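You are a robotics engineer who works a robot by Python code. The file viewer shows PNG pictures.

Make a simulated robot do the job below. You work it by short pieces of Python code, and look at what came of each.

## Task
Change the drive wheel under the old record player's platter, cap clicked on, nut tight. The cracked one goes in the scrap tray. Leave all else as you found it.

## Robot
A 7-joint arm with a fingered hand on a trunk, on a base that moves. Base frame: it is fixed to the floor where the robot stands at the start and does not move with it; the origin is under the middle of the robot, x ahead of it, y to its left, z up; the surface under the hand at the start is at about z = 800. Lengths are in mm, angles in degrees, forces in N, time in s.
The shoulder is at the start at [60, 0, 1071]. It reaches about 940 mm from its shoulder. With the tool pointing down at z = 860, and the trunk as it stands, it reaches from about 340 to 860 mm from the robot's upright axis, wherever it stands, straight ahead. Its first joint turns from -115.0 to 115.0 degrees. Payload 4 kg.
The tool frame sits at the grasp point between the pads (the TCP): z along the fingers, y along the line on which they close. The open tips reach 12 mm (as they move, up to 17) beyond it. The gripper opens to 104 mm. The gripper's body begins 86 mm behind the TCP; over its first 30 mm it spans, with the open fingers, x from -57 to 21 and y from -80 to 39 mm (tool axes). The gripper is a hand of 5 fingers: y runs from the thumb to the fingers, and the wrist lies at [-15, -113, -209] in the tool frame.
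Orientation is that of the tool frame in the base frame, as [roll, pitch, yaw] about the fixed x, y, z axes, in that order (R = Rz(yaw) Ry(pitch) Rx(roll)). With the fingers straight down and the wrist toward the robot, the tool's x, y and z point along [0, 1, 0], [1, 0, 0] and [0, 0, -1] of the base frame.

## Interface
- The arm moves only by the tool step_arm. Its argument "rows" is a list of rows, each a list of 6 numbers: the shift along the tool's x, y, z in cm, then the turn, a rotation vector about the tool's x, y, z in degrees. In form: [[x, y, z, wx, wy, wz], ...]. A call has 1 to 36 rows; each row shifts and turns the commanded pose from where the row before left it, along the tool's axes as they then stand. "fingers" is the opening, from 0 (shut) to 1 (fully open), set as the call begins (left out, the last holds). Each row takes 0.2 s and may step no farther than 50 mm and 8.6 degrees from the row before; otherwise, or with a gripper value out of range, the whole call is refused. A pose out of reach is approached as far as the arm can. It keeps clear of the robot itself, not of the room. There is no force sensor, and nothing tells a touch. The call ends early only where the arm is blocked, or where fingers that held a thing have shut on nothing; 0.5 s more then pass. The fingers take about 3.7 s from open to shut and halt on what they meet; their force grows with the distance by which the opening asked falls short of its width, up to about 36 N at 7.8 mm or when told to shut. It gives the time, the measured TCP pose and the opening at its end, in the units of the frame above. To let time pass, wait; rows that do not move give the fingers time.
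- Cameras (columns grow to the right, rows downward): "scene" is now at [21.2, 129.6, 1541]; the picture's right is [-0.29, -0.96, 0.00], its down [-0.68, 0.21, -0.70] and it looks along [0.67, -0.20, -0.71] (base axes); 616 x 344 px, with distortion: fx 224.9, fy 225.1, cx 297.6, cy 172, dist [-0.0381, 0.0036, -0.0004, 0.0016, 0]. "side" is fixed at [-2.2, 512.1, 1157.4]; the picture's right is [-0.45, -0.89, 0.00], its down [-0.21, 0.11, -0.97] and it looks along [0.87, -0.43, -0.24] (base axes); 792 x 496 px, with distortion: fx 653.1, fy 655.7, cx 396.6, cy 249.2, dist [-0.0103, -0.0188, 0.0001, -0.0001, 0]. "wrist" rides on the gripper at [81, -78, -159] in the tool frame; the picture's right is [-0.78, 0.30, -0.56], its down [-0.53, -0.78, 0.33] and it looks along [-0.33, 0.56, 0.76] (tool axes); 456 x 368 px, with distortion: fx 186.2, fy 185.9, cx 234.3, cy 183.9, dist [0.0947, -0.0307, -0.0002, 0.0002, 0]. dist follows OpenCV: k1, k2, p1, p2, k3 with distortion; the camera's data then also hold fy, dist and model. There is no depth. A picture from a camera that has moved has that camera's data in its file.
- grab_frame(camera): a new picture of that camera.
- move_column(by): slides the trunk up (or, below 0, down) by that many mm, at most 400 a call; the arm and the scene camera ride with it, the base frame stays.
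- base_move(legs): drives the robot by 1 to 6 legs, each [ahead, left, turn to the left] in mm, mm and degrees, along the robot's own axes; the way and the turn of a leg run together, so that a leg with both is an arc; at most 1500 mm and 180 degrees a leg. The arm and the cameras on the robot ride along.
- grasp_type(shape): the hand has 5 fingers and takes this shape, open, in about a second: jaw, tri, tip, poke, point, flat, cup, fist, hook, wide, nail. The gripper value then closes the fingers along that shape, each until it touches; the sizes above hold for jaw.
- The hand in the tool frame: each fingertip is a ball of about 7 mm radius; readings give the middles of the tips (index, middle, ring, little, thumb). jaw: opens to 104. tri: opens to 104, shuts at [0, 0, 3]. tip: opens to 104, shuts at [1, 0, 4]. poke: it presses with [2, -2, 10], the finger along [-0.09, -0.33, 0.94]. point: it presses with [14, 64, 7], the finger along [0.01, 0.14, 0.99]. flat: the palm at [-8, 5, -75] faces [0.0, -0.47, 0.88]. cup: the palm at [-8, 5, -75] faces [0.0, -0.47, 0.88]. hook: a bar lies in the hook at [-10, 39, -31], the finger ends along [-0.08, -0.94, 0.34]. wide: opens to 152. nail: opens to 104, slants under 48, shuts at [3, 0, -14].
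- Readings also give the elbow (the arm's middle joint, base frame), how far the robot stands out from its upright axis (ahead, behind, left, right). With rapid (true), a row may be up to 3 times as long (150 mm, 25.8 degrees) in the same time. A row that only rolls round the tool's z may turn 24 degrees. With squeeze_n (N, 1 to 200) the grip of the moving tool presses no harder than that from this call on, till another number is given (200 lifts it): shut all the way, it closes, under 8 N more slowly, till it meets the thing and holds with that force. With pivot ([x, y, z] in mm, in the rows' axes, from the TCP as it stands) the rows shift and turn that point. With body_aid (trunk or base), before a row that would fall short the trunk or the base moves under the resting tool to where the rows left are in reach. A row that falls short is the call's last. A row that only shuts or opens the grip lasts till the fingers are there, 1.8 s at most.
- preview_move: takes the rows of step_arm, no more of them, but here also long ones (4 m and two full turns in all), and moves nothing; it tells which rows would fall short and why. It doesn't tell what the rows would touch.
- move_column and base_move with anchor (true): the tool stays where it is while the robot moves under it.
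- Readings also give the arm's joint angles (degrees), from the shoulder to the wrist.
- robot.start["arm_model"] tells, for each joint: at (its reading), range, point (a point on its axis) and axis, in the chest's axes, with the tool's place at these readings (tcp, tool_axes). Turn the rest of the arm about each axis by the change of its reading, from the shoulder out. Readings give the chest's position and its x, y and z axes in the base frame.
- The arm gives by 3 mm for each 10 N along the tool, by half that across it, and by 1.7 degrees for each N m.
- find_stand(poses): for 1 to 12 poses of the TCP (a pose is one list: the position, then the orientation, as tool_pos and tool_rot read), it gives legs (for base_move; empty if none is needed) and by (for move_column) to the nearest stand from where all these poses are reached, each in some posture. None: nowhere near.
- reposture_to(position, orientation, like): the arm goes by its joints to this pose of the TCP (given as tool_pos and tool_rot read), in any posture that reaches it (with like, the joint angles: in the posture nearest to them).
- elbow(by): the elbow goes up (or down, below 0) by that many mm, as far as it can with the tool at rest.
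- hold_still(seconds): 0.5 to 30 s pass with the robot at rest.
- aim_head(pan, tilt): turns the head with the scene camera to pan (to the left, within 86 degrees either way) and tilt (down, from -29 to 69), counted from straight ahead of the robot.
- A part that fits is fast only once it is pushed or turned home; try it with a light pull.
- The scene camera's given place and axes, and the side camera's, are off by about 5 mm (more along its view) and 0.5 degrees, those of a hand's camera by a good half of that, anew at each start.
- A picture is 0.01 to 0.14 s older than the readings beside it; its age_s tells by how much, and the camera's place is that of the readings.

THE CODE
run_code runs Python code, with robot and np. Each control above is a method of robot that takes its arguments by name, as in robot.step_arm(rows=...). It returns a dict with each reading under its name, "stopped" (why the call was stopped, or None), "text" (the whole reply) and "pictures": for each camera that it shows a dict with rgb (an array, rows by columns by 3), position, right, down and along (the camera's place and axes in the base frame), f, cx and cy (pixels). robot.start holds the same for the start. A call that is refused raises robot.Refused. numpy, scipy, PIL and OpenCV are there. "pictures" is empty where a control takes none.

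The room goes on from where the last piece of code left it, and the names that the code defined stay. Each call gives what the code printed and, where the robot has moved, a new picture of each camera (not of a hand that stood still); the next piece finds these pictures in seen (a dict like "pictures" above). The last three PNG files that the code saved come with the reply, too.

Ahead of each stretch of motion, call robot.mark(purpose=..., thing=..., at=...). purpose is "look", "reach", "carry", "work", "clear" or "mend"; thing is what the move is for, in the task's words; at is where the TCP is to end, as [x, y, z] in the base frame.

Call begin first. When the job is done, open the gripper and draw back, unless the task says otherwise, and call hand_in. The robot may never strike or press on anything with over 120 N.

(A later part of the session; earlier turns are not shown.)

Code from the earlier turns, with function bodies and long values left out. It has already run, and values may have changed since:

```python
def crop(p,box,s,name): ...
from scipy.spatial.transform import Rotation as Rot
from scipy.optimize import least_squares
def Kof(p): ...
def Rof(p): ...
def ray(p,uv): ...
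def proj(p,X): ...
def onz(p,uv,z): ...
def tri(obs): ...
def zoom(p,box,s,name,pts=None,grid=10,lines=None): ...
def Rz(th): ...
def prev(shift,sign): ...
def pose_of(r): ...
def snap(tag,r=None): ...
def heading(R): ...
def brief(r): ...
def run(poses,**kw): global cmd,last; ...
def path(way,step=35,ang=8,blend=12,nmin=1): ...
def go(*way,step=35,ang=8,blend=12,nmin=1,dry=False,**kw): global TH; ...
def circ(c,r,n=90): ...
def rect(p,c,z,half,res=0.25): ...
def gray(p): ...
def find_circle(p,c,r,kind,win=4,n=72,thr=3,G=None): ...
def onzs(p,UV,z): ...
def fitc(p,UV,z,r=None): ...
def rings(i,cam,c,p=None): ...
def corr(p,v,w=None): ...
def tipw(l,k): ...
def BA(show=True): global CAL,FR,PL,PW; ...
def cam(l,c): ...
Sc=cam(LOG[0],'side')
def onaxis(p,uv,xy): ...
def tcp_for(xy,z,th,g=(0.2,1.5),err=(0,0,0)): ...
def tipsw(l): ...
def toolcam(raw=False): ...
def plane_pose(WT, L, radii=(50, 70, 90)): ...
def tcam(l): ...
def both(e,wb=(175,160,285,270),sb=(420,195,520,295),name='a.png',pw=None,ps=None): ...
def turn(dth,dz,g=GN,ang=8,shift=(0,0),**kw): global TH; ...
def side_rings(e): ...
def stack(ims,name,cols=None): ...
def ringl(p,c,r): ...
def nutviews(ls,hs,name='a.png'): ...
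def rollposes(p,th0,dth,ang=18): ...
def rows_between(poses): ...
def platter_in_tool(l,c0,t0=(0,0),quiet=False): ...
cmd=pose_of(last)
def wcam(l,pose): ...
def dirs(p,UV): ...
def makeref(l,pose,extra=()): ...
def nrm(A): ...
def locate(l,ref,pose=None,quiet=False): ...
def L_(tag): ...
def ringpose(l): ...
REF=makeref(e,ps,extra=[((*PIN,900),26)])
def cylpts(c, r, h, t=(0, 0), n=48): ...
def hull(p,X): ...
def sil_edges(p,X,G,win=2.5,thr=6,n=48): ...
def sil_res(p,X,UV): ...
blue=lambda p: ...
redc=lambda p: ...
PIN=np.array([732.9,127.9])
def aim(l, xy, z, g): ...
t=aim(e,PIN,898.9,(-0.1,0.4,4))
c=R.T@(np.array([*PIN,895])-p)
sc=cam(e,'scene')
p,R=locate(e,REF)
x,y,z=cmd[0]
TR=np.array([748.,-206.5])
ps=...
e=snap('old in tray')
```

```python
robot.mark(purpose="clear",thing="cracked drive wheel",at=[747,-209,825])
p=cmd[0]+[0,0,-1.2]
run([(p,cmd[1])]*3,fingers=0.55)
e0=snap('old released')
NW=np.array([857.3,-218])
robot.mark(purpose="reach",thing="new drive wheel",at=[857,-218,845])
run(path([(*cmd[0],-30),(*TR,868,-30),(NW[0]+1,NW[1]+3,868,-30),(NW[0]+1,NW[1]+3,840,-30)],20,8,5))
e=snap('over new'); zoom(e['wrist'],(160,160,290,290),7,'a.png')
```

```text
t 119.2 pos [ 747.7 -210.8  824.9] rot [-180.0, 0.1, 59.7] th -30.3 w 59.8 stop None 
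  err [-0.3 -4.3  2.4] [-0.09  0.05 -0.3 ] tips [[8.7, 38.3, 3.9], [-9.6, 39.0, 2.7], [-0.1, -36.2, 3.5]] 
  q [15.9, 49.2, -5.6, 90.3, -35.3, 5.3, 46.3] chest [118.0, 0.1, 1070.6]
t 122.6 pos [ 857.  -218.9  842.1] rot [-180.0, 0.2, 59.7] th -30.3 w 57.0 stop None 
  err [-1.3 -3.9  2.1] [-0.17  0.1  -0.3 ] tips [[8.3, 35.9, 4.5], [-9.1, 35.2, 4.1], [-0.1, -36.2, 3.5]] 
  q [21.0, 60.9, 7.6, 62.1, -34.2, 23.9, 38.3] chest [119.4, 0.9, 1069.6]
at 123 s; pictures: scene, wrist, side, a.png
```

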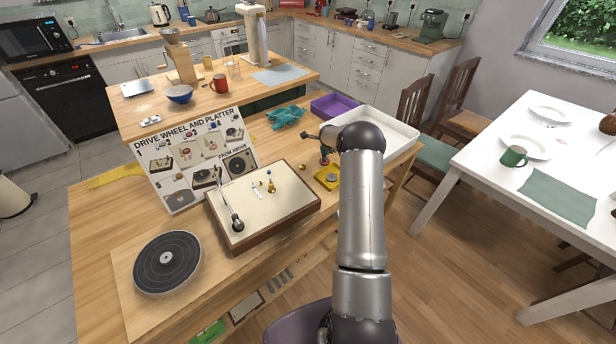

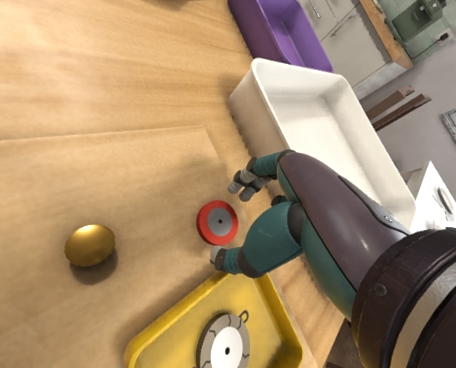

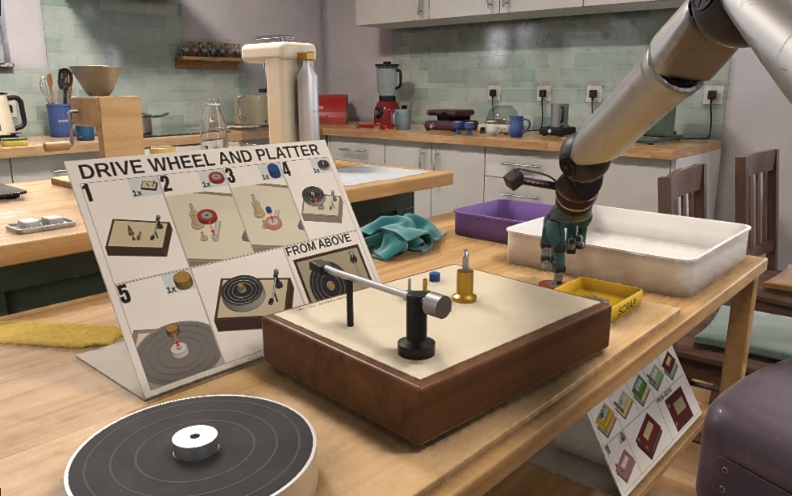

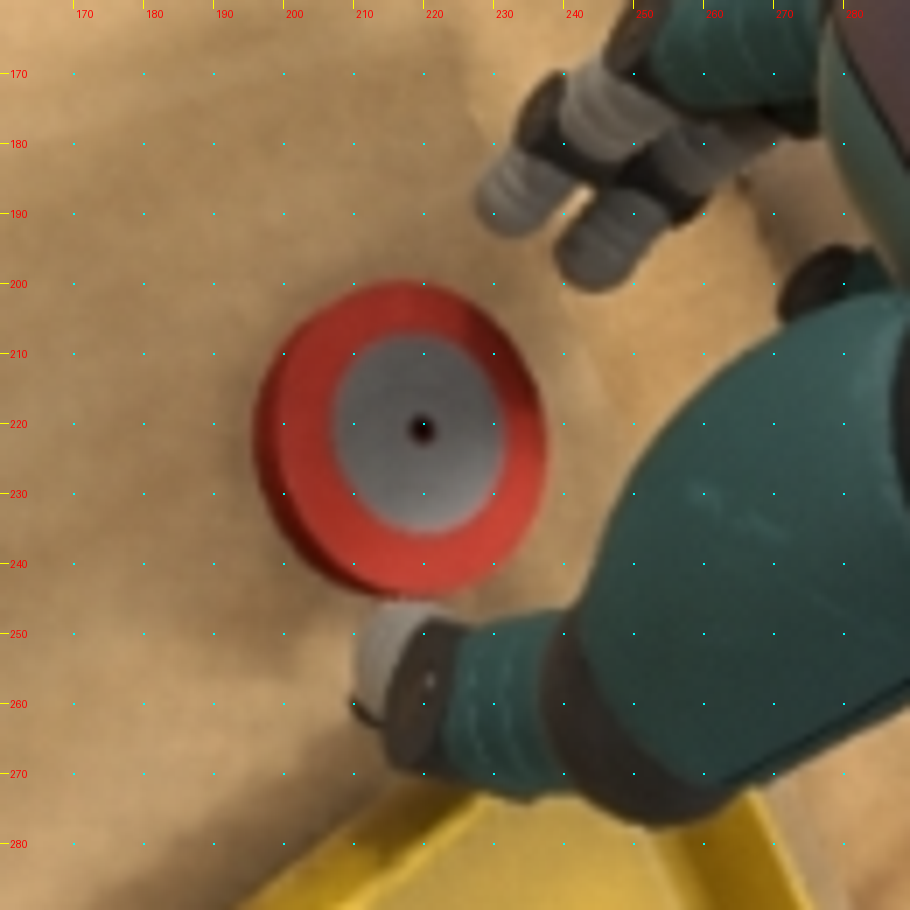

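```python
def darkspot(p,uv,rad=3.2):
    G=p['rgb'][...,1].astype(float); uv=np.array(uv,float)
    for _ in range(6):
        u0,v0=np.round(uv).astype(int); V,U=np.mgrid[v0-6:v0+7,u0-6:u0+7]; g=G[v0-6:v0+7,u0-6:u0+7]; d=np.hypot(U-uv[0],V-uv[1])
        ring=(d>rad)&(d<rad+1.5); A=np.c_[np.ones(ring.sum()),U[ring]-u0,V[ring]-v0]; k=np.linalg.lstsq(A,g[ring],rcond=None)[0]; bg=k[0]+k[1]*(U-u0)+k[2]*(V-v0)
        wt=np.clip((bg-g)/bg-.1,0,.45)*(d<=rad); uv=np.array([(wt*U).sum(),(wt*V).sum()])/wt.sum()
    return uv
obs=[]
for t in ('nut over board','nut down','nut released','old in tray','old released','over new','over hub','at hub'):
    l=L_(t); q=wcam(l,l.get('pose',pose_of(l['r']))); uv=darkspot(q,proj(q,(*NW,820.5))[0],2.5 if 'hub' in t else 3.2); obs.append((q,uv))
X,r=tri(obs); print(X,r); print(tri(obs+[(Sc,(552.5,283))])[0])
q=tcam(e); uv=darkspot(q,(219.7,220.8)); print(uv)
R_=q['rgb'].astype(float); Gr=(R_[...,0]-R_[...,1])/(R_.sum(2)+10)*300
for z in (21,22,23,24):
    c=onz(q,uv,z); UV=find_circle(q,c,16,'-',3,G=R_[...,1]); v,res=fitc(q,UV,z)
    x=np.array([*c[:2],z+4.5,25,8.]); E=sil_edges(q,cylpts(x[:3],25,8),-R_[...,1])
    s=least_squares(lambda x:sil_res(q,cylpts((*v[:2],x[0]),x[1],x[2]),E),[z+4.5,25,8],loss='soft_l1',f_scale=.2)
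    print(z,c,v,s.x)
l=L_('old lifted'); q=tcam(l); uv=darkspot(q,(230.7,218)); print(uv,onz(q,uv,-1.5)); c=onz(q,uv,-1.5); UV=find_circle(q,c,16,'-',3); print(fitc(q,UV,-1.5)[0])
print(onaxis(Sc,(409.2,278.3),PIN))
```

```text
[ 858.86 -220.07  818.8 ] [array([-0.6,  0.9]), array([-0.2,  0.3]), array([-0.2,  0. ]), array([0.3, 0.1]), array([-0.1,  0.7]), array([ 0.3, -0.3]), array([ 0.8, -0.6]), array([-0. , -0.5])]
[ 858.11 -219.07  820.04]
[219.85 220.96]
21 [ 1.24  0.77 21.  ] [ 1.19  0.87 15.99] [25.93 24.79  8.41]
22 [ 0.79  1.21 22.  ] [ 0.74  1.31 16.08] [26.96 24.94  8.43]
23 [ 0.35  1.64 23.  ] [ 0.29  1.74 16.17] [27.98 25.08  8.47]
24 [-0.1   2.08 24.  ] [-0.15  2.18 16.26] [29.01 25.21  8.51]
[230.74 218.02] [ 1.02 -0.3  -1.5 ]
[ 0.76 -0.21 16.04]
[732.92 127.94 908.56]
at 123 s; pictures: none, as the robot has not moved
```

```python
robot.mark(purpose="reach",thing="new drive wheel",at=[858,-219,821])
p=cmd[0]+cmd[1]@np.array([0.3,1.3,21.2])
x,y,z=p
run([(np.array([x,y,z+d]),cmd[1]) for d in (17,11,6,2.5,0.8,0)])
e=snap('at new'); q=tcam(e); uv=darkspot(q,(229.5,218.5)); print(uv,[onz(q,uv,z) for z in (1,1.7,2.5)])
zoom(e['wrist'],(180,170,280,270),7,'a.png')
```

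```text
t 124.7 pos [ 859.1 -219.9  821.3] rot [179.9, 0.1, 59.7] th -30.3 w 56.9 stop None 
  err [-0.48 -4.51  2.5 ] [-0.14 -0.04 -0.3 ] tips [[8.3, 35.9, 4.5], [-9.4, 34.7, 3.8], [-0.1, -36.2, 3.5]] 
  q [20.1, 63.2, 6.1, 61.4, -34.4, 22.0, 39.6] chest [119.0, 0.9, 1069.6]
[230.36 218.75] [array([-0.12,  0.  ,  1.  ]), array([-0.48,  0.34,  1.7 ]), array([-0.88,  0.73,  2.5 ])]
at 125 s; pictures: scene, wrist, side, a.png
```

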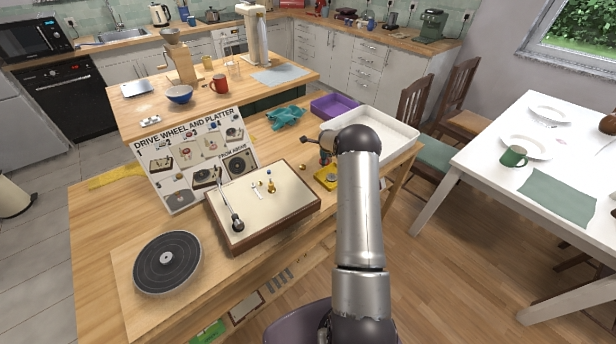

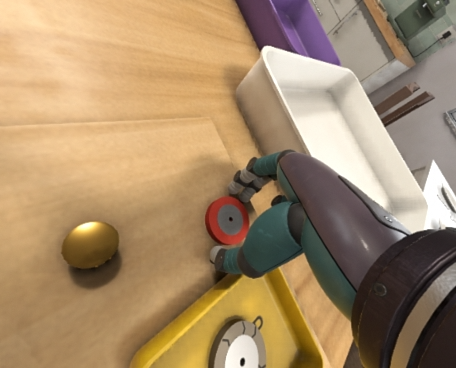

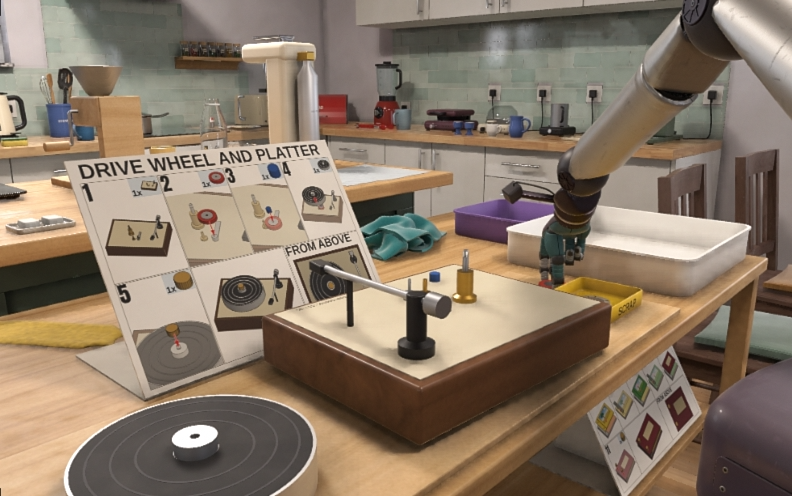

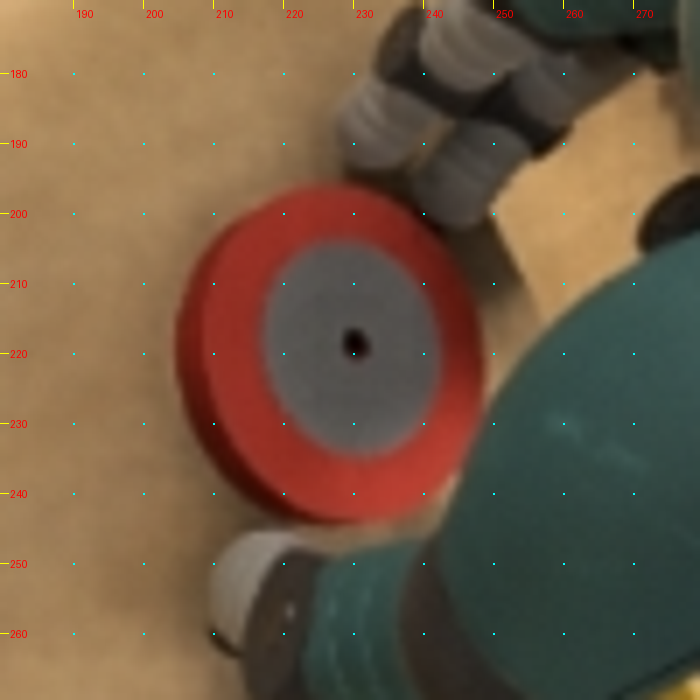

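```python
run([cmd],fingers=0,squeeze_n=5)
e1=snap('new gripped')
x,y,z=cmd[0]
robot.mark(purpose="carry",thing="new drive wheel",at=[733,128,920])
run([(np.array([x,y,z+d]),cmd[1]) for d in (1.5,4,7,10)])
e=snap('new lifted')
stack([zoom(l['wrist'],(195,180,265,260),9,'a.png') for l in (e1,e)],'a.png')
for l in (e1,e): print(darkspot(tcam(l),(230,218.5)))
```

```text
t 126.3 pos [ 859.5 -216.9  821.5] rot [179.7, -0.2, 59.8] th -30.2 w 42.8 stop None 
  err [-0.08 -1.51  2.7 ] [ 0.02 -0.36 -0.2 ] tips [[8.7, 26.6, 5.2], [-9.6, 27.9, 3.6], [-0.3, -32.3, 2.7]] 
  q [20.2, 63.2, 6.3, 61.4, -34.3, 22.0, 39.4] chest [118.9, 1.1, 1069.6]
t 127.6 pos [ 859.5 -218.4  829.5] rot [179.8, -0.1, 59.8] th -30.2 w 42.4 stop None 
  err [-0.08 -3.01  0.7 ] [-0.01 -0.22 -0.2 ] tips [[7.9, 26.8, 4.3], [-9.6, 27.9, 3.6], [0.8, -31.4, 3.6]] 
  q [20.4, 62.3, 6.8, 61.5, -34.0, 23.0, 38.7] chest [119.4, 0.9, 1069.6]
[230.92 220.55]
[231.03 220.41]
at 128 s; pictures: scene, wrist, side, a.png
```

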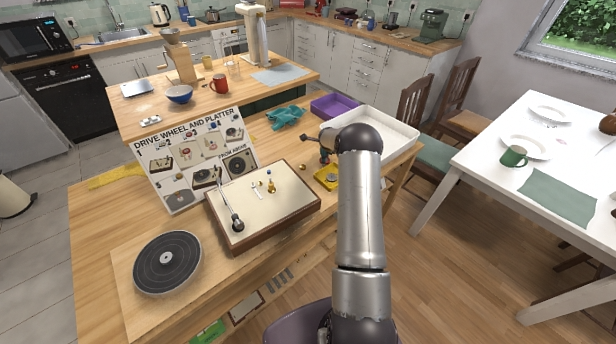

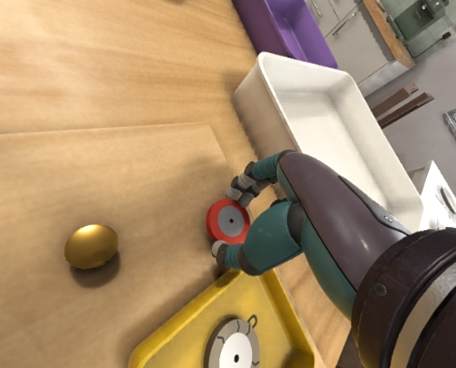

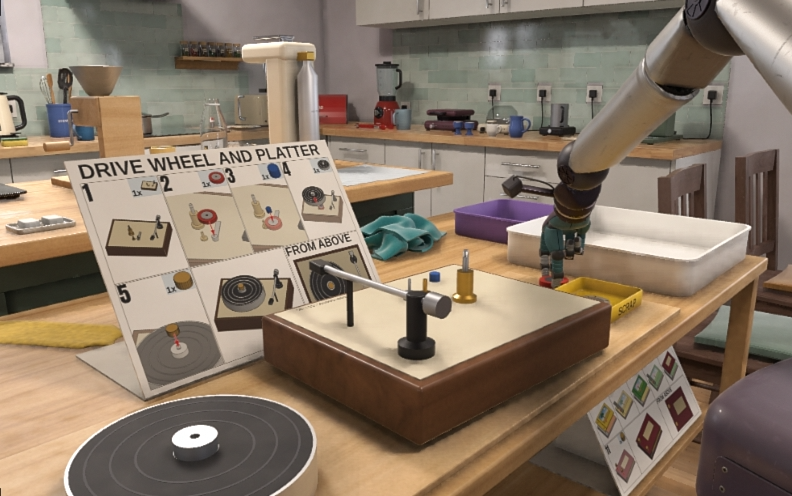

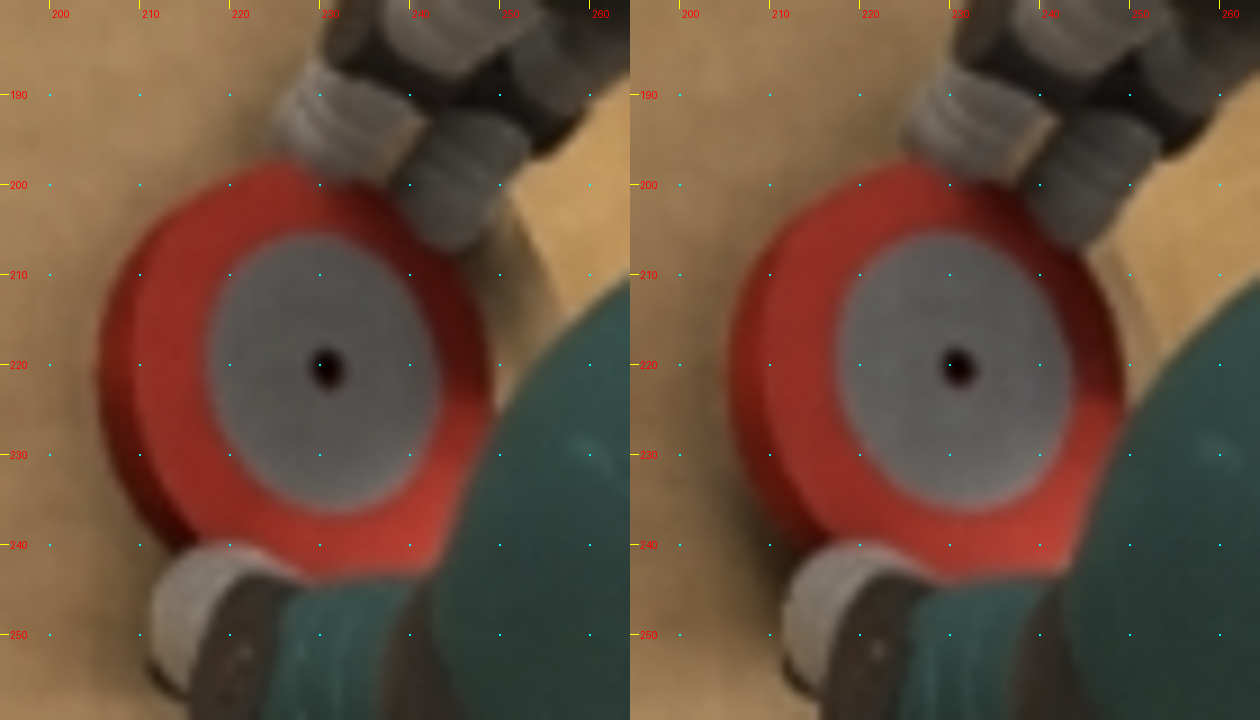

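```python
x,y,z=cmd[0]
t=np.array(tcp_for(PIN,0,35,g=(-1.5,-0.8))[:2])+[0.5,3.2]
go((x,y,926,-30),(778,112,926,25),(*t,922,35),step=30,blend=9)
e=snap('new over pin'); p,R=locate(e,REF); print(darkspot(tcam(e),(231,220.4)))
both(e,wb=(190,180,270,260),sb=(375,240,445,310))
```

```text
t 132.1 pos [734.5 130.6 922.5] rot [-179.9, -0.1, 124.6] th 34.6 w 42.1 stop None 
  err [ 1.31 -2.19  0.5 ] [ 0.03  0.14 -0.4 ] tips [[7.9, 26.8, 4.3], [-9.6, 27.9, 3.6], [0.8, -31.4, 3.6]] 
  q [26.4, 45.2, 47.4, 93.8, -35.7, 21.3, -3.0] chest [118.1, -0.2, 1071.1]
located [733.42 131.28 923.26] d [-1.08  0.68  0.76  0.08 -0.01 -0.03] sd [0.1  0.11 0.09] n 94 / 118 cmd-true [-0.23  1.51 -1.26]
[231.04 220.38]
at 132 s; pictures: scene, wrist, side, a.png
```

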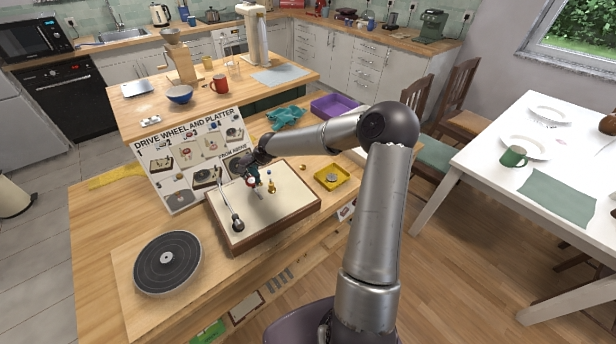

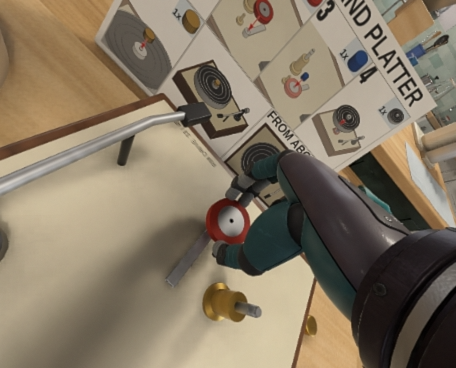

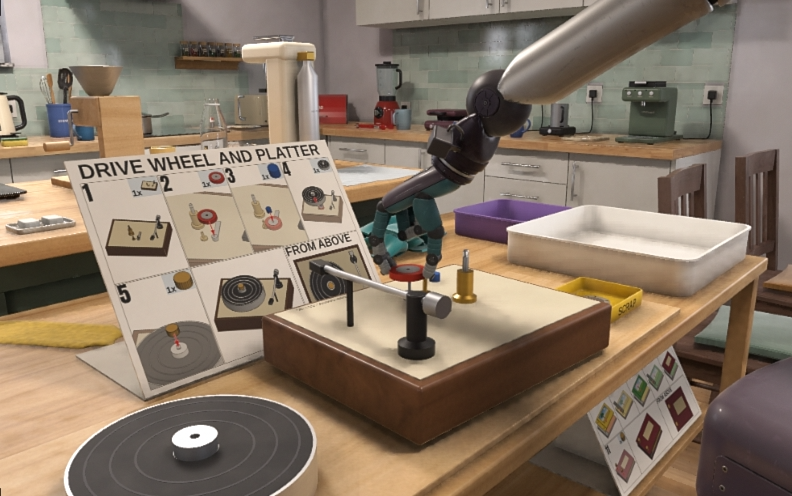

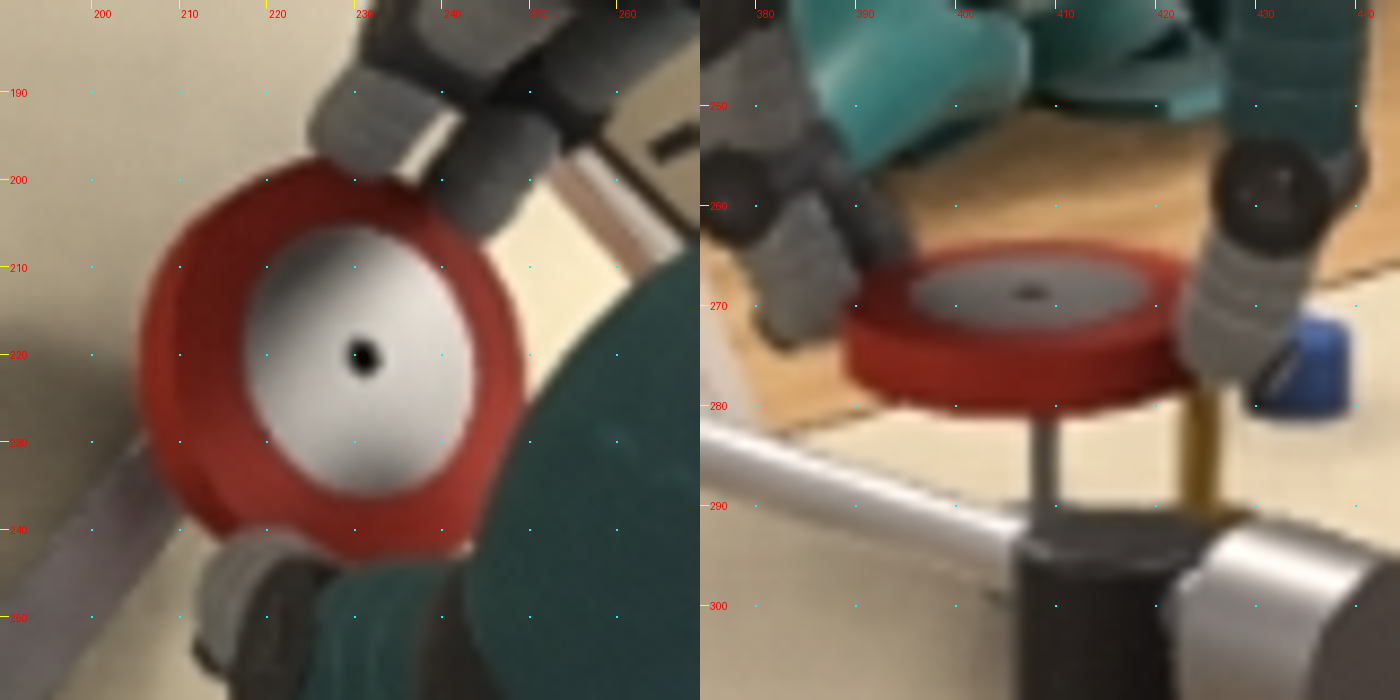

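```python
def disc3d(l,c0,pose=None):
    w=wcam(l,pose or l['pose']); s=cam(l,'side'); x=np.array([*c0,0,0,16.])
    for it in range(2):
        X=cylpts(x[:3],x[5],0.01,x[3:5]); E=[sil_edges(q,X,-redc(q),win=2.2,thr=8) for q in (w,s)]
        f=lambda x:np.concatenate([sil_res(q,cylpts(x[:3],x[5],0.01,x[3:5]),E_) for q,E_ in zip((w,s),E)])
        x=least_squares(f,x,loss='soft_l1',f_scale=.15).x
    return x,f(x).std()
w=wcam(e,e['pose']); s_=cam(e,'side')
us=darkspot(s_,(407.4,268.7),2.4); X,r=tri([(w,darkspot(w,(231,220.4))),(s_,us)]); print('hole',X,r,us)
x,sd=disc3d(e,X); print('disc',x,sd); print('in tool',R.T@(x[:3]-p),R.T@(X-p))
for t in ('over cap','over old','at old','old gripped','cap over deck','cap released'):
    l=L_(t); q=wcam(l,l['pose']); UV=find_circle(q,(*PIN,900.6),16,'-',2.5,G=blue(q)/(gray(q)+5)*100,thr=3); v,res=fitc(q,UV,900.6); print(t,v,len(UV),res.std().round(2))
def colpos(p,rows,u0,u1):
    g=gray(p)[rows[0]:rows[1],u0:u1].mean(0); bg=np.linspace(g[0],g[-1],len(g)); wt=np.clip(bg-g,0,None); wt=np.clip(wt,0,.75*wt.max()); return (wt*np.arange(u0,u1)).sum()/wt.sum(),wt.sum()/wt.max()
print('pin column',colpos(L_('old in tray')['side'],(282,289),405,414),proj(Sc,(*PIN,899)),proj(Sc,(*PIN,921)))
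l=L_('old lifted'); w=wcam(l,l['pose']); s_=cam(l,'side'); Xo,r=tri([(w,darkspot(w,(230.7,218))),(s_,darkspot(s_,(410,262.7),2.4))]); print(Xo,r,l['pose'][1].T@(Xo-l['pose'][0]))
```

```text
hole [733.87 129.37 921.51] [array([ 0. , -0.1]), array([0.1, 0. ])] [407.62 268.9 ]
disc [733.96 129.37 921.45  -0.53   1.87  16.14] 0.18300542036096473
in tool [-1.88 -0.64  1.8 ] [-1.83 -0.71  1.75]
over cap [733.24 127.81  16.14] 66 0.81
over old [733.22 127.75  16.35] 72 0.38
at old [733.08 127.88  16.29] 71 0.45
old gripped [732.61 127.68  16.4 ] 72 0.57
cap over deck [733.44 127.63  15.98] 72 0.45
cap released [733.38 127.62  15.98] 72 0.48
pin column (np.float64(409.00582610942746), np.float64(3.2313823730357547)) [[409.21 285.31]] [[409.26 269.11]]
[731.66 127.13 929.76] [array([ 0. , -0.1]), array([0.1, 0. ])] [ 0.98 -0.07 -1.35]
at 132 s; pictures: none, as the robot has not moved
```

```python
PIN=np.array([733.1,127.9])
robot.mark(purpose="carry",thing="new drive wheel",at=[733,130,903])
t=cmd[0]+[-0.9,-1.2,-3.0]
run([((t+cmd[0])/2,cmd[1]),(t,cmd[1]),(t,cmd[1])])
def wheelnow(tag):
    global e,p,R
    e=snap(tag); p,R=locate(e,REF); print('hole px',darkspot(tcam(e),(231,220.4)))
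    x,sd=disc3d(e,p+R@[-1.85,-.67,1.8]); b=x[:2]-8.7*np.radians(x[3:5]); print('disc',x,'%.2f'%sd,'bore bottom - pin',b-PIN,'in tool',R.T@(x[:3]-p))
    both(e,wb=(190,180,270,260),sb=(375,240,445,310)); return x,b
x,b=wheelnow('new at tip')
```

```text
t 132.9 pos [732.9 128.5 921.7] rot [-179.9, -0.1, 124.6] th 34.6 w 42.1 stop None 
  err [ 0.61 -3.09  2.7 ] [ 0.03  0.14 -0.4 ] tips [[7.9, 26.8, 4.3], [-9.6, 27.9, 3.6], [0.8, -31.4, 3.6]] 
  q [26.8, 45.4, 47.3, 94.1, -35.8, 20.9, -3.2] chest [118.1, -0.3, 1071.1]
located [732.44 128.34 920.64] d [-0.46 -0.16 -1.06  0.08 -0.02 -0.05] sd [0.1  0.1  0.09] n 93 / 118 cmd-true [-0.14  3.24 -1.64]
hole px [231.03 220.38]
disc [732.99 126.4  918.8   -0.48   1.59  16.16] 0.16 bore bottom - pin [-0.03 -1.74] in tool [-1.92 -0.64  1.84]
at 133 s; pictures: scene, wrist, side, a.png
```

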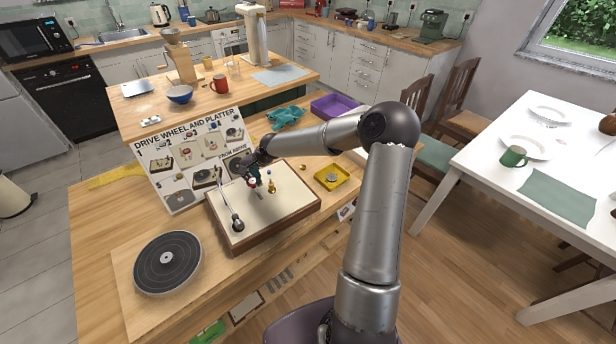

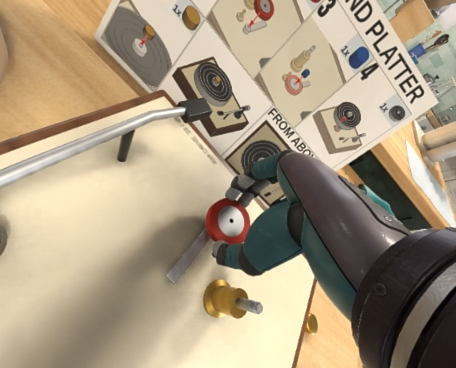

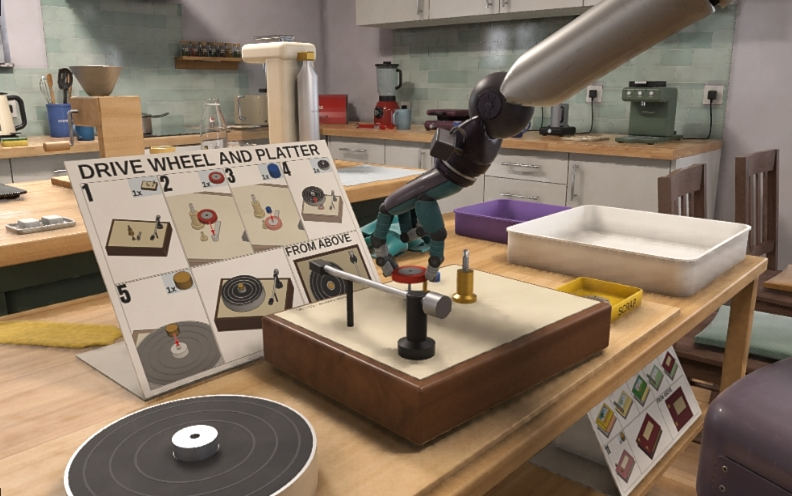

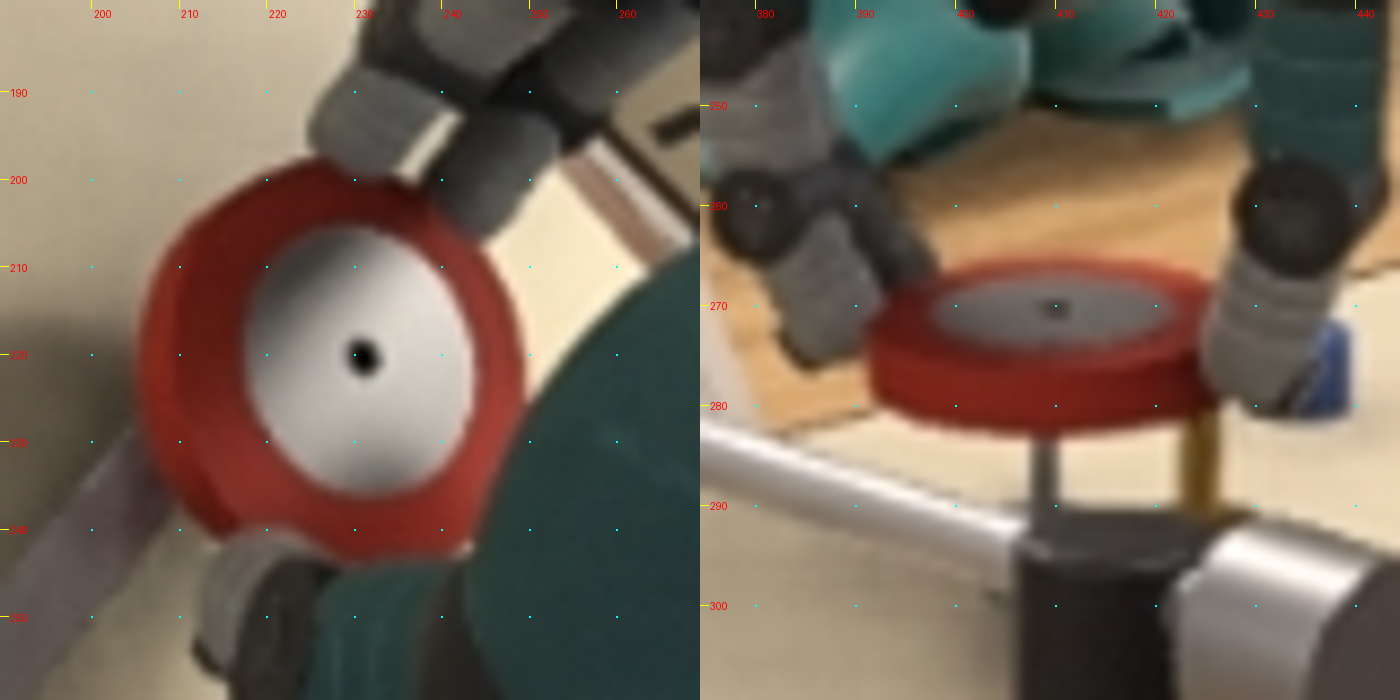

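```python
t=cmd[0]+[0.1,1.45,-0.4]
run([((t+cmd[0])/2,cmd[1]),(t,cmd[1]),(t,cmd[1])])
x,b=wheelnow('new at tip2')
```

```text
t 133.6 pos [733.3 129.4 919.7] rot [-179.9, -0.1, 124.6] th 34.6 w 42.1 stop None 
  err [ 0.91 -3.64  1.1 ] [ 0.03  0.14 -0.4 ] tips [[7.9, 26.8, 4.3], [-9.6, 27.9, 3.6], [0.8, -31.4, 3.6]] 
  q [26.5, 45.4, 47.1, 94.1, -35.9, 20.8, -3.0] chest [118.1, -0.2, 1071.1]
located [732.41 129.49 919.6 ] d [-0.89  0.09 -0.1   0.07 -0.01 -0.03] sd [0.1  0.1  0.09] n 94 / 118 cmd-true [-0.01  3.55 -1.  ]
hole px [231.05 220.38]
disc [732.96 127.52 917.74  -0.61   1.47  16.16] 0.16 bore bottom - pin [-0.04 -0.6 ] in tool [-1.94 -0.66  1.86]
at 134 s; pictures: scene, wrist, side, a.png
```

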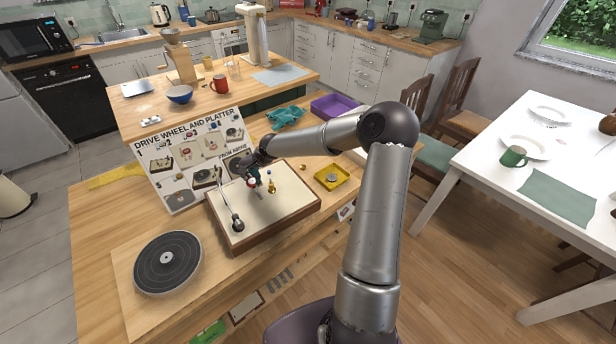

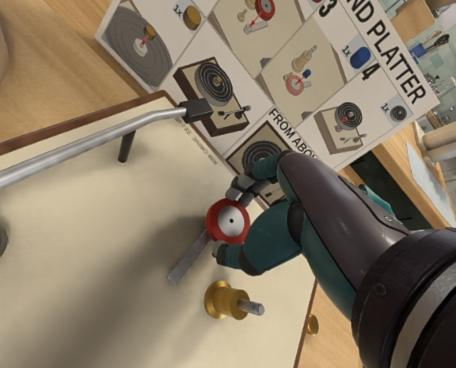

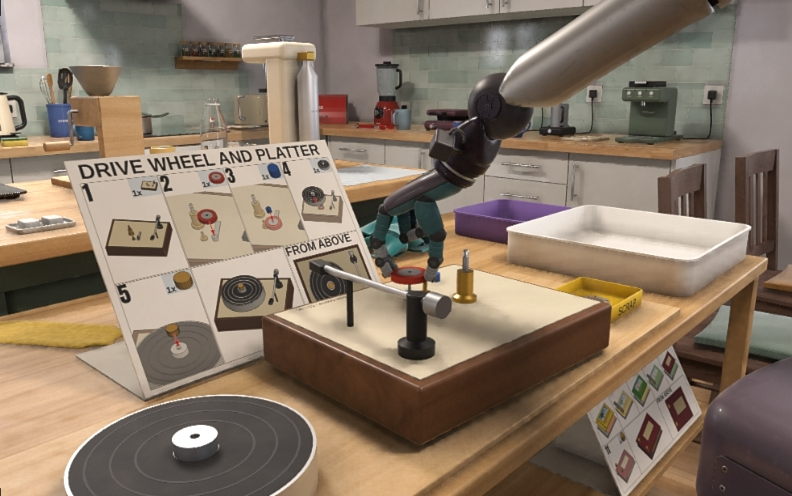

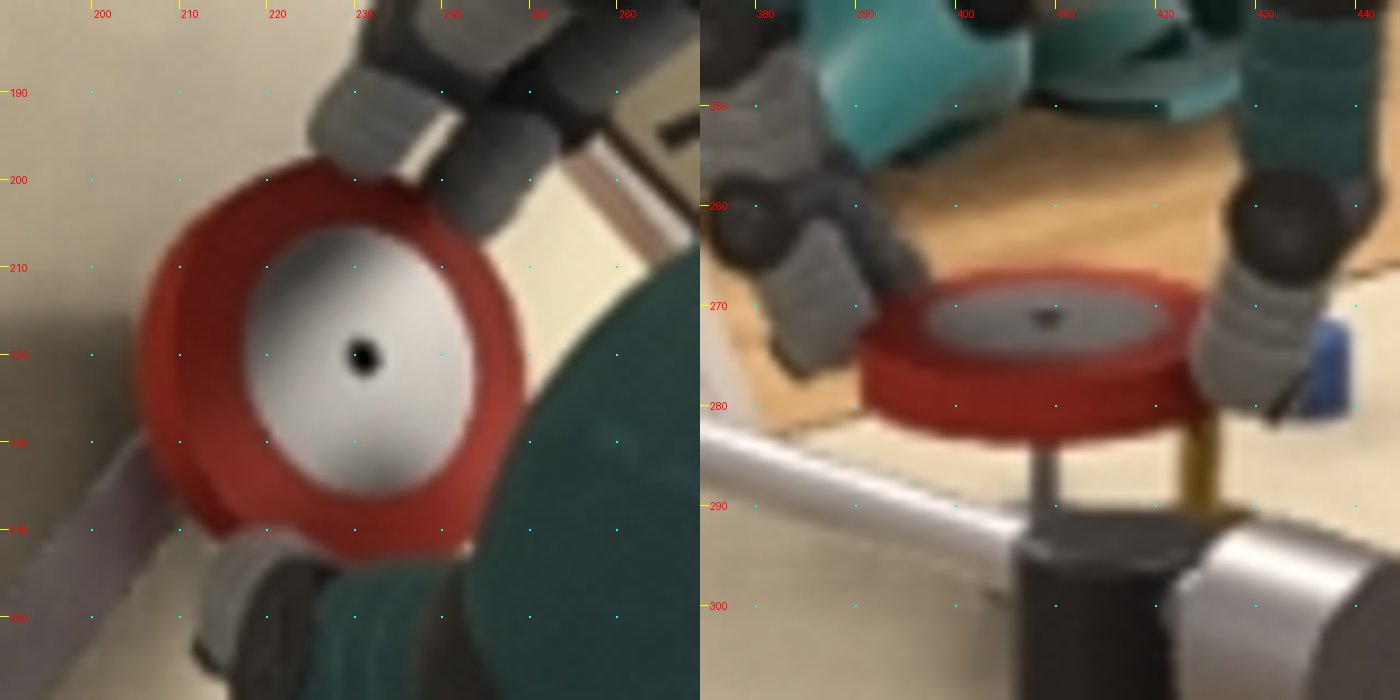

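```python
c0=cmd[0]
run([(c0+[0.05,0.55,d],cmd[1]) for d in (0,-0.6,-1.6,-3.0)])
x,b=wheelnow('new start')
```

```text
t 134.9 pos [732.2 129.8 914.9] rot [-179.9, -0.1, 124.6] th 34.6 w 42.1 stop None 
  err [-0.24 -3.79 -0.7 ] [ 0.03  0.14 -0.4 ] tips [[7.9, 26.8, 4.3], [-9.6, 27.9, 3.6], [0.8, -31.4, 3.6]] 
  q [26.1, 45.6, 46.6, 94.3, -36.1, 20.3, -2.8] chest [118.1, -0.3, 1071.1]
located [732.26 130.36 916.41] d [ 0.06  0.56  1.51  0.07 -0.02 -0.04] sd [0.1  0.1  0.09] n 91 / 118 cmd-true [ 0.19  3.23 -0.81]
hole px [231.22 220.37]
disc [732.82 128.33 914.7   -1.58   2.78  16.07] 0.18 bore bottom - pin [-0.04  0.01] in tool [-1.99 -0.68  1.7 ]
at 135 s; pictures: scene, wrist, side, a.png
```

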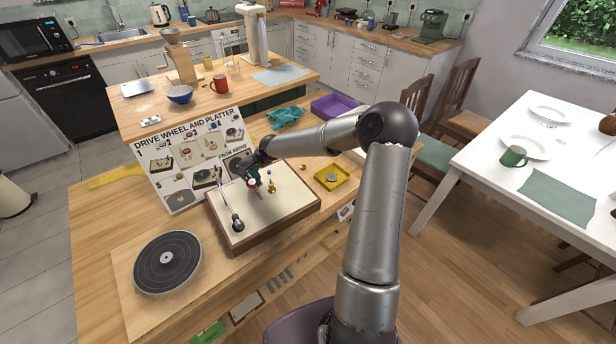

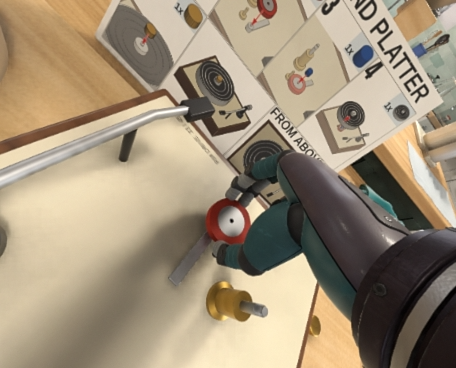

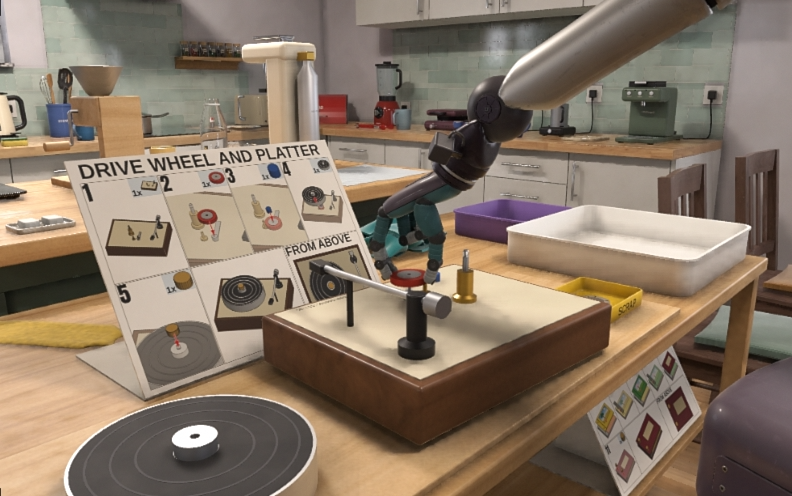

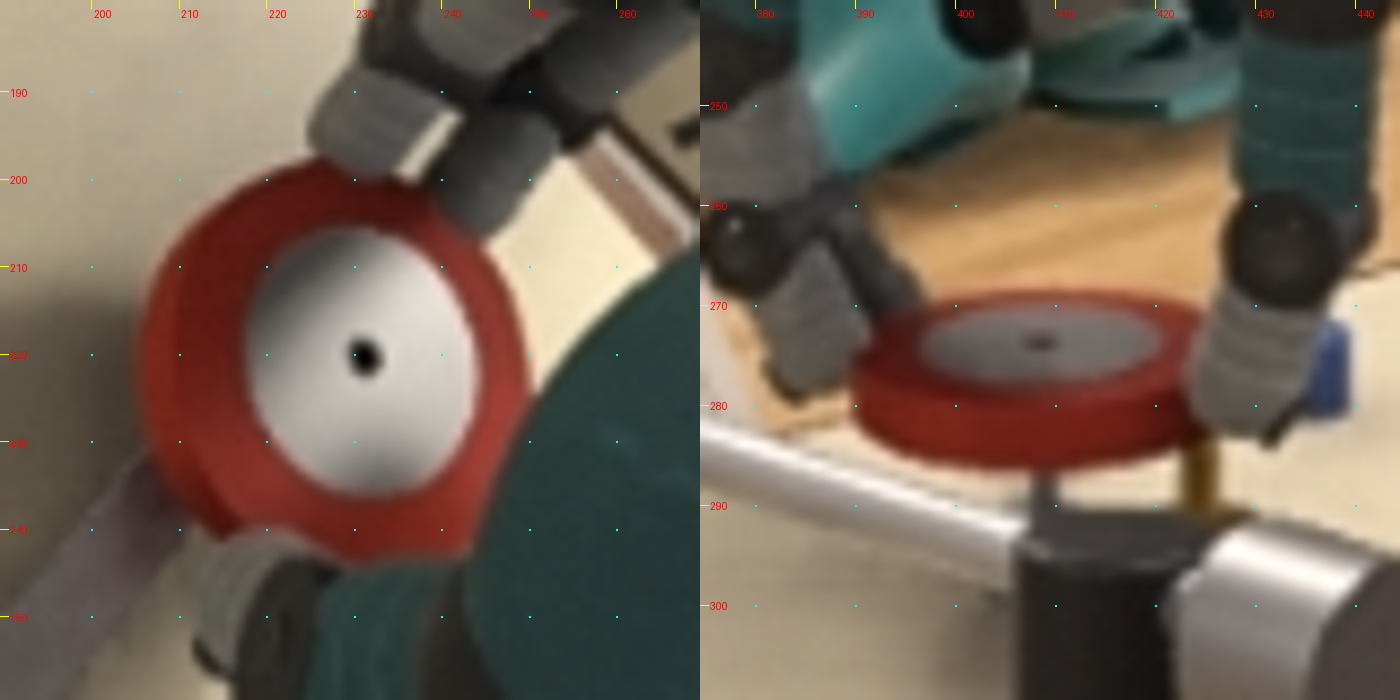

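```python
def about(g,shift,rv,ts):
    c=cmd[0]+cmd[1]@np.array(g); out=[]
    for s,dz in ts:
        Rn=Rot.from_rotvec(np.array(rv)*s,degrees=True).as_matrix()@cmd[1]; out.append((c+np.array([shift[0]*s,shift[1]*s,dz])-Rn@np.array(g),Rn))
    return out
run(about((-2,-.7,8),(0.15,-0.2),(2.1,1.2,0),[(.4,-.3),(.8,-1),(1,-2),(1,-3.5),(1,-5.5)]))
x,b=wheelnow('new half')
```

```text
t 136.3 pos [733.  129.4 912.3] rot [180.0, -2.1, 124.7] th 34.7 w 41.8 stop None 
  err [ 0.24 -3.69  2.12] [-0.38  0.01 -0.3 ] tips [[8.6, 26.7, 3.8], [-9.6, 27.9, 3.6], [0.8, -31.4, 3.6]] 
  q [28.0, 47.7, 48.5, 93.6, -35.0, 20.8, -4.5] chest [118.2, -0.4, 1071.1]
located [732.81 129.28 911.58] d [-0.19 -0.12 -0.72  0.25 -0.04 -0.15] sd [0.09 0.1  0.1 ] n 86 / 118 cmd-true [-0.04  3.81 -1.4 ]
hole px [230.93 220.17]
disc [733.16 127.58 909.39   0.6   -1.6   16.16] 0.18 bore bottom - pin [-0.03 -0.08] in tool [-1.69 -0.68  2.12]
at 136 s; pictures: scene, wrist, side, a.png
```

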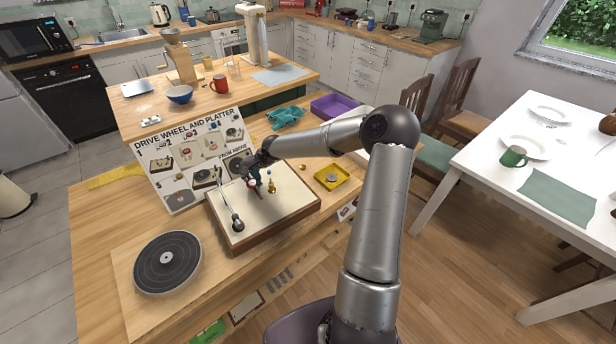

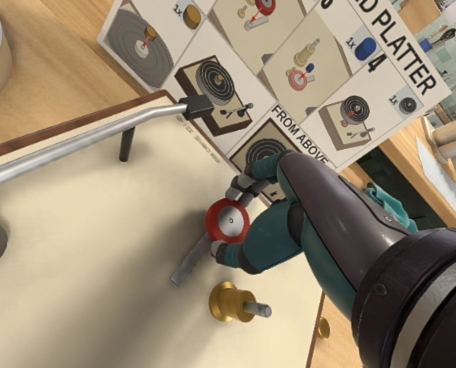

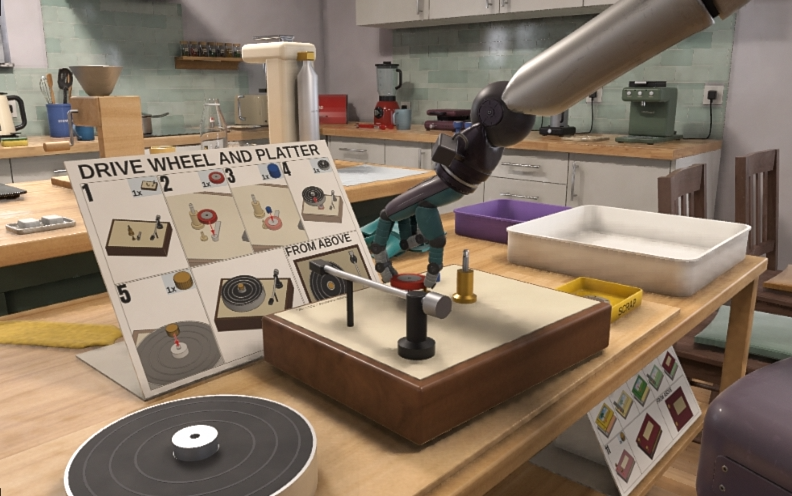

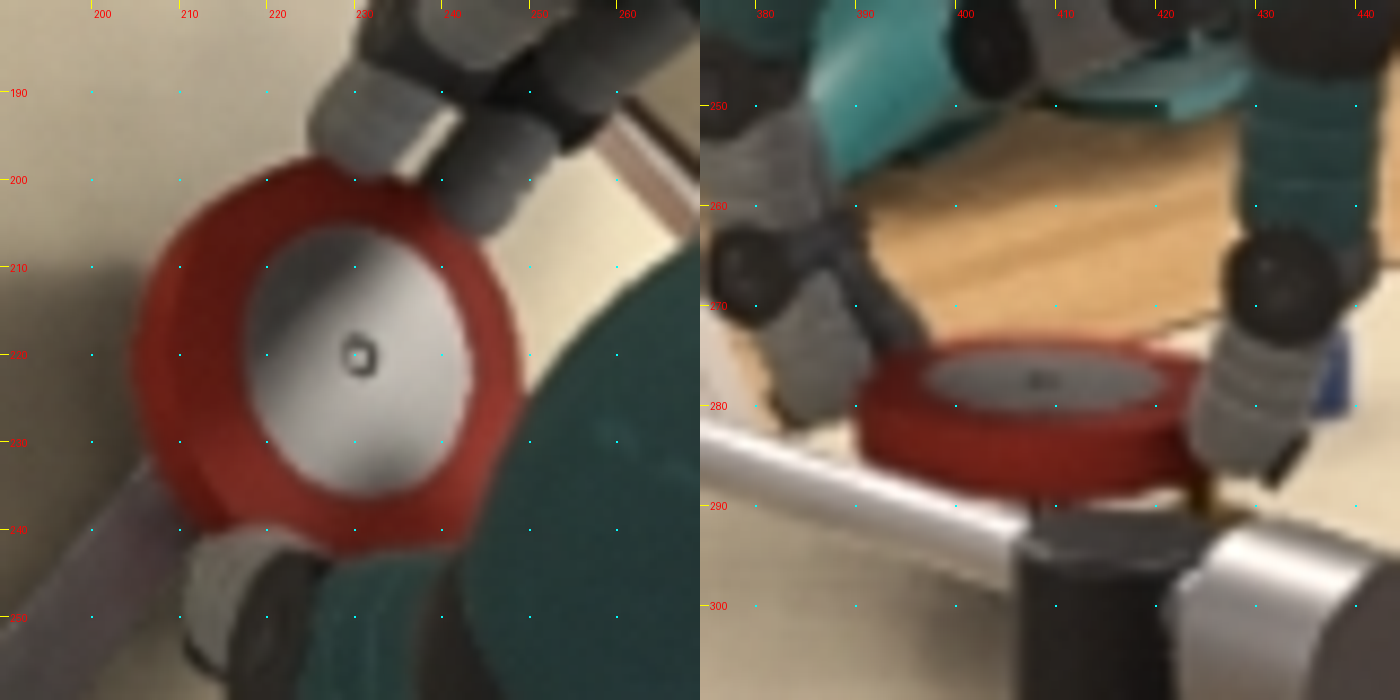

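```python
run(about((-2,-.7,6),(0,0.15),(-1.2,-.6,0),[(.3,-1.5),(.7,-4),(1,-6.5),(1,-8.3),(1,-9.3)]))
x,b=wheelnow('new seated')
robot.mark(purpose="clear",thing="new drive wheel",at=[733,130,903])
run([cmd],fingers=0.56)
x,b=wheelnow('new released')
```

```text
t 137.6 pos [733.1 130.9 903. ] rot [-179.9, -1.0, 125.1] th 35.1 w 41.8 stop None 
  err [ 0.4  -2.47  2.16] [-0.14  0.06  0.1 ] tips [[8.6, 26.7, 3.8], [-9.6, 27.9, 3.6], [0.8, -31.4, 3.6]] 
  q [26.4, 47.6, 46.4, 94.2, -36.1, 19.3, -3.9] chest [118.2, -0.4, 1071.1]
located [732.2  129.77 902.33] d [-0.9  -1.13 -0.67  0.04 -0.05 -0.08] sd [0.12 0.11 0.09] n 77 / 118 cmd-true [ 0.5  3.6 -1.5]
hole px [232.09 220.07]
disc [732.59 127.88 900.71   1.08  -1.23  16.21] 0.19 bore bottom - pin [-0.68  0.17] in tool [-1.8  -0.77  1.59]
t 139.1 pos [732.8 130.8 902.6] rot [-179.9, -1.0, 125.1] th 35.1 w 59.4 stop None 
  err [ 0.1  -2.57  1.76] [-0.14  0.06  0.1 ] tips [[8.4, 35.7, 4.0], [-9.0, 35.9, 5.2], [0.3, -37.1, 2.7]] 
  q [26.4, 47.6, 46.4, 94.2, -36.1, 19.2, -3.9] chest [118.1, -0.3, 1071.1]
located [731.9  129.62 901.8 ] d [-0.9  -1.18 -0.8   0.06 -0.01 -0.09] sd [0.12 0.12 0.1 ] n 76 / 118 cmd-true [ 0.8   3.75 -0.97]
hole px [232.21 219.89]
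disc [732.61 127.95 900.5    1.07  -1.58  16.19] 0.19 bore bottom - pin [-0.65  0.29] in tool [-1.8  -0.37  1.27]
at 139 s; pictures: scene, wrist, side, a.png
```

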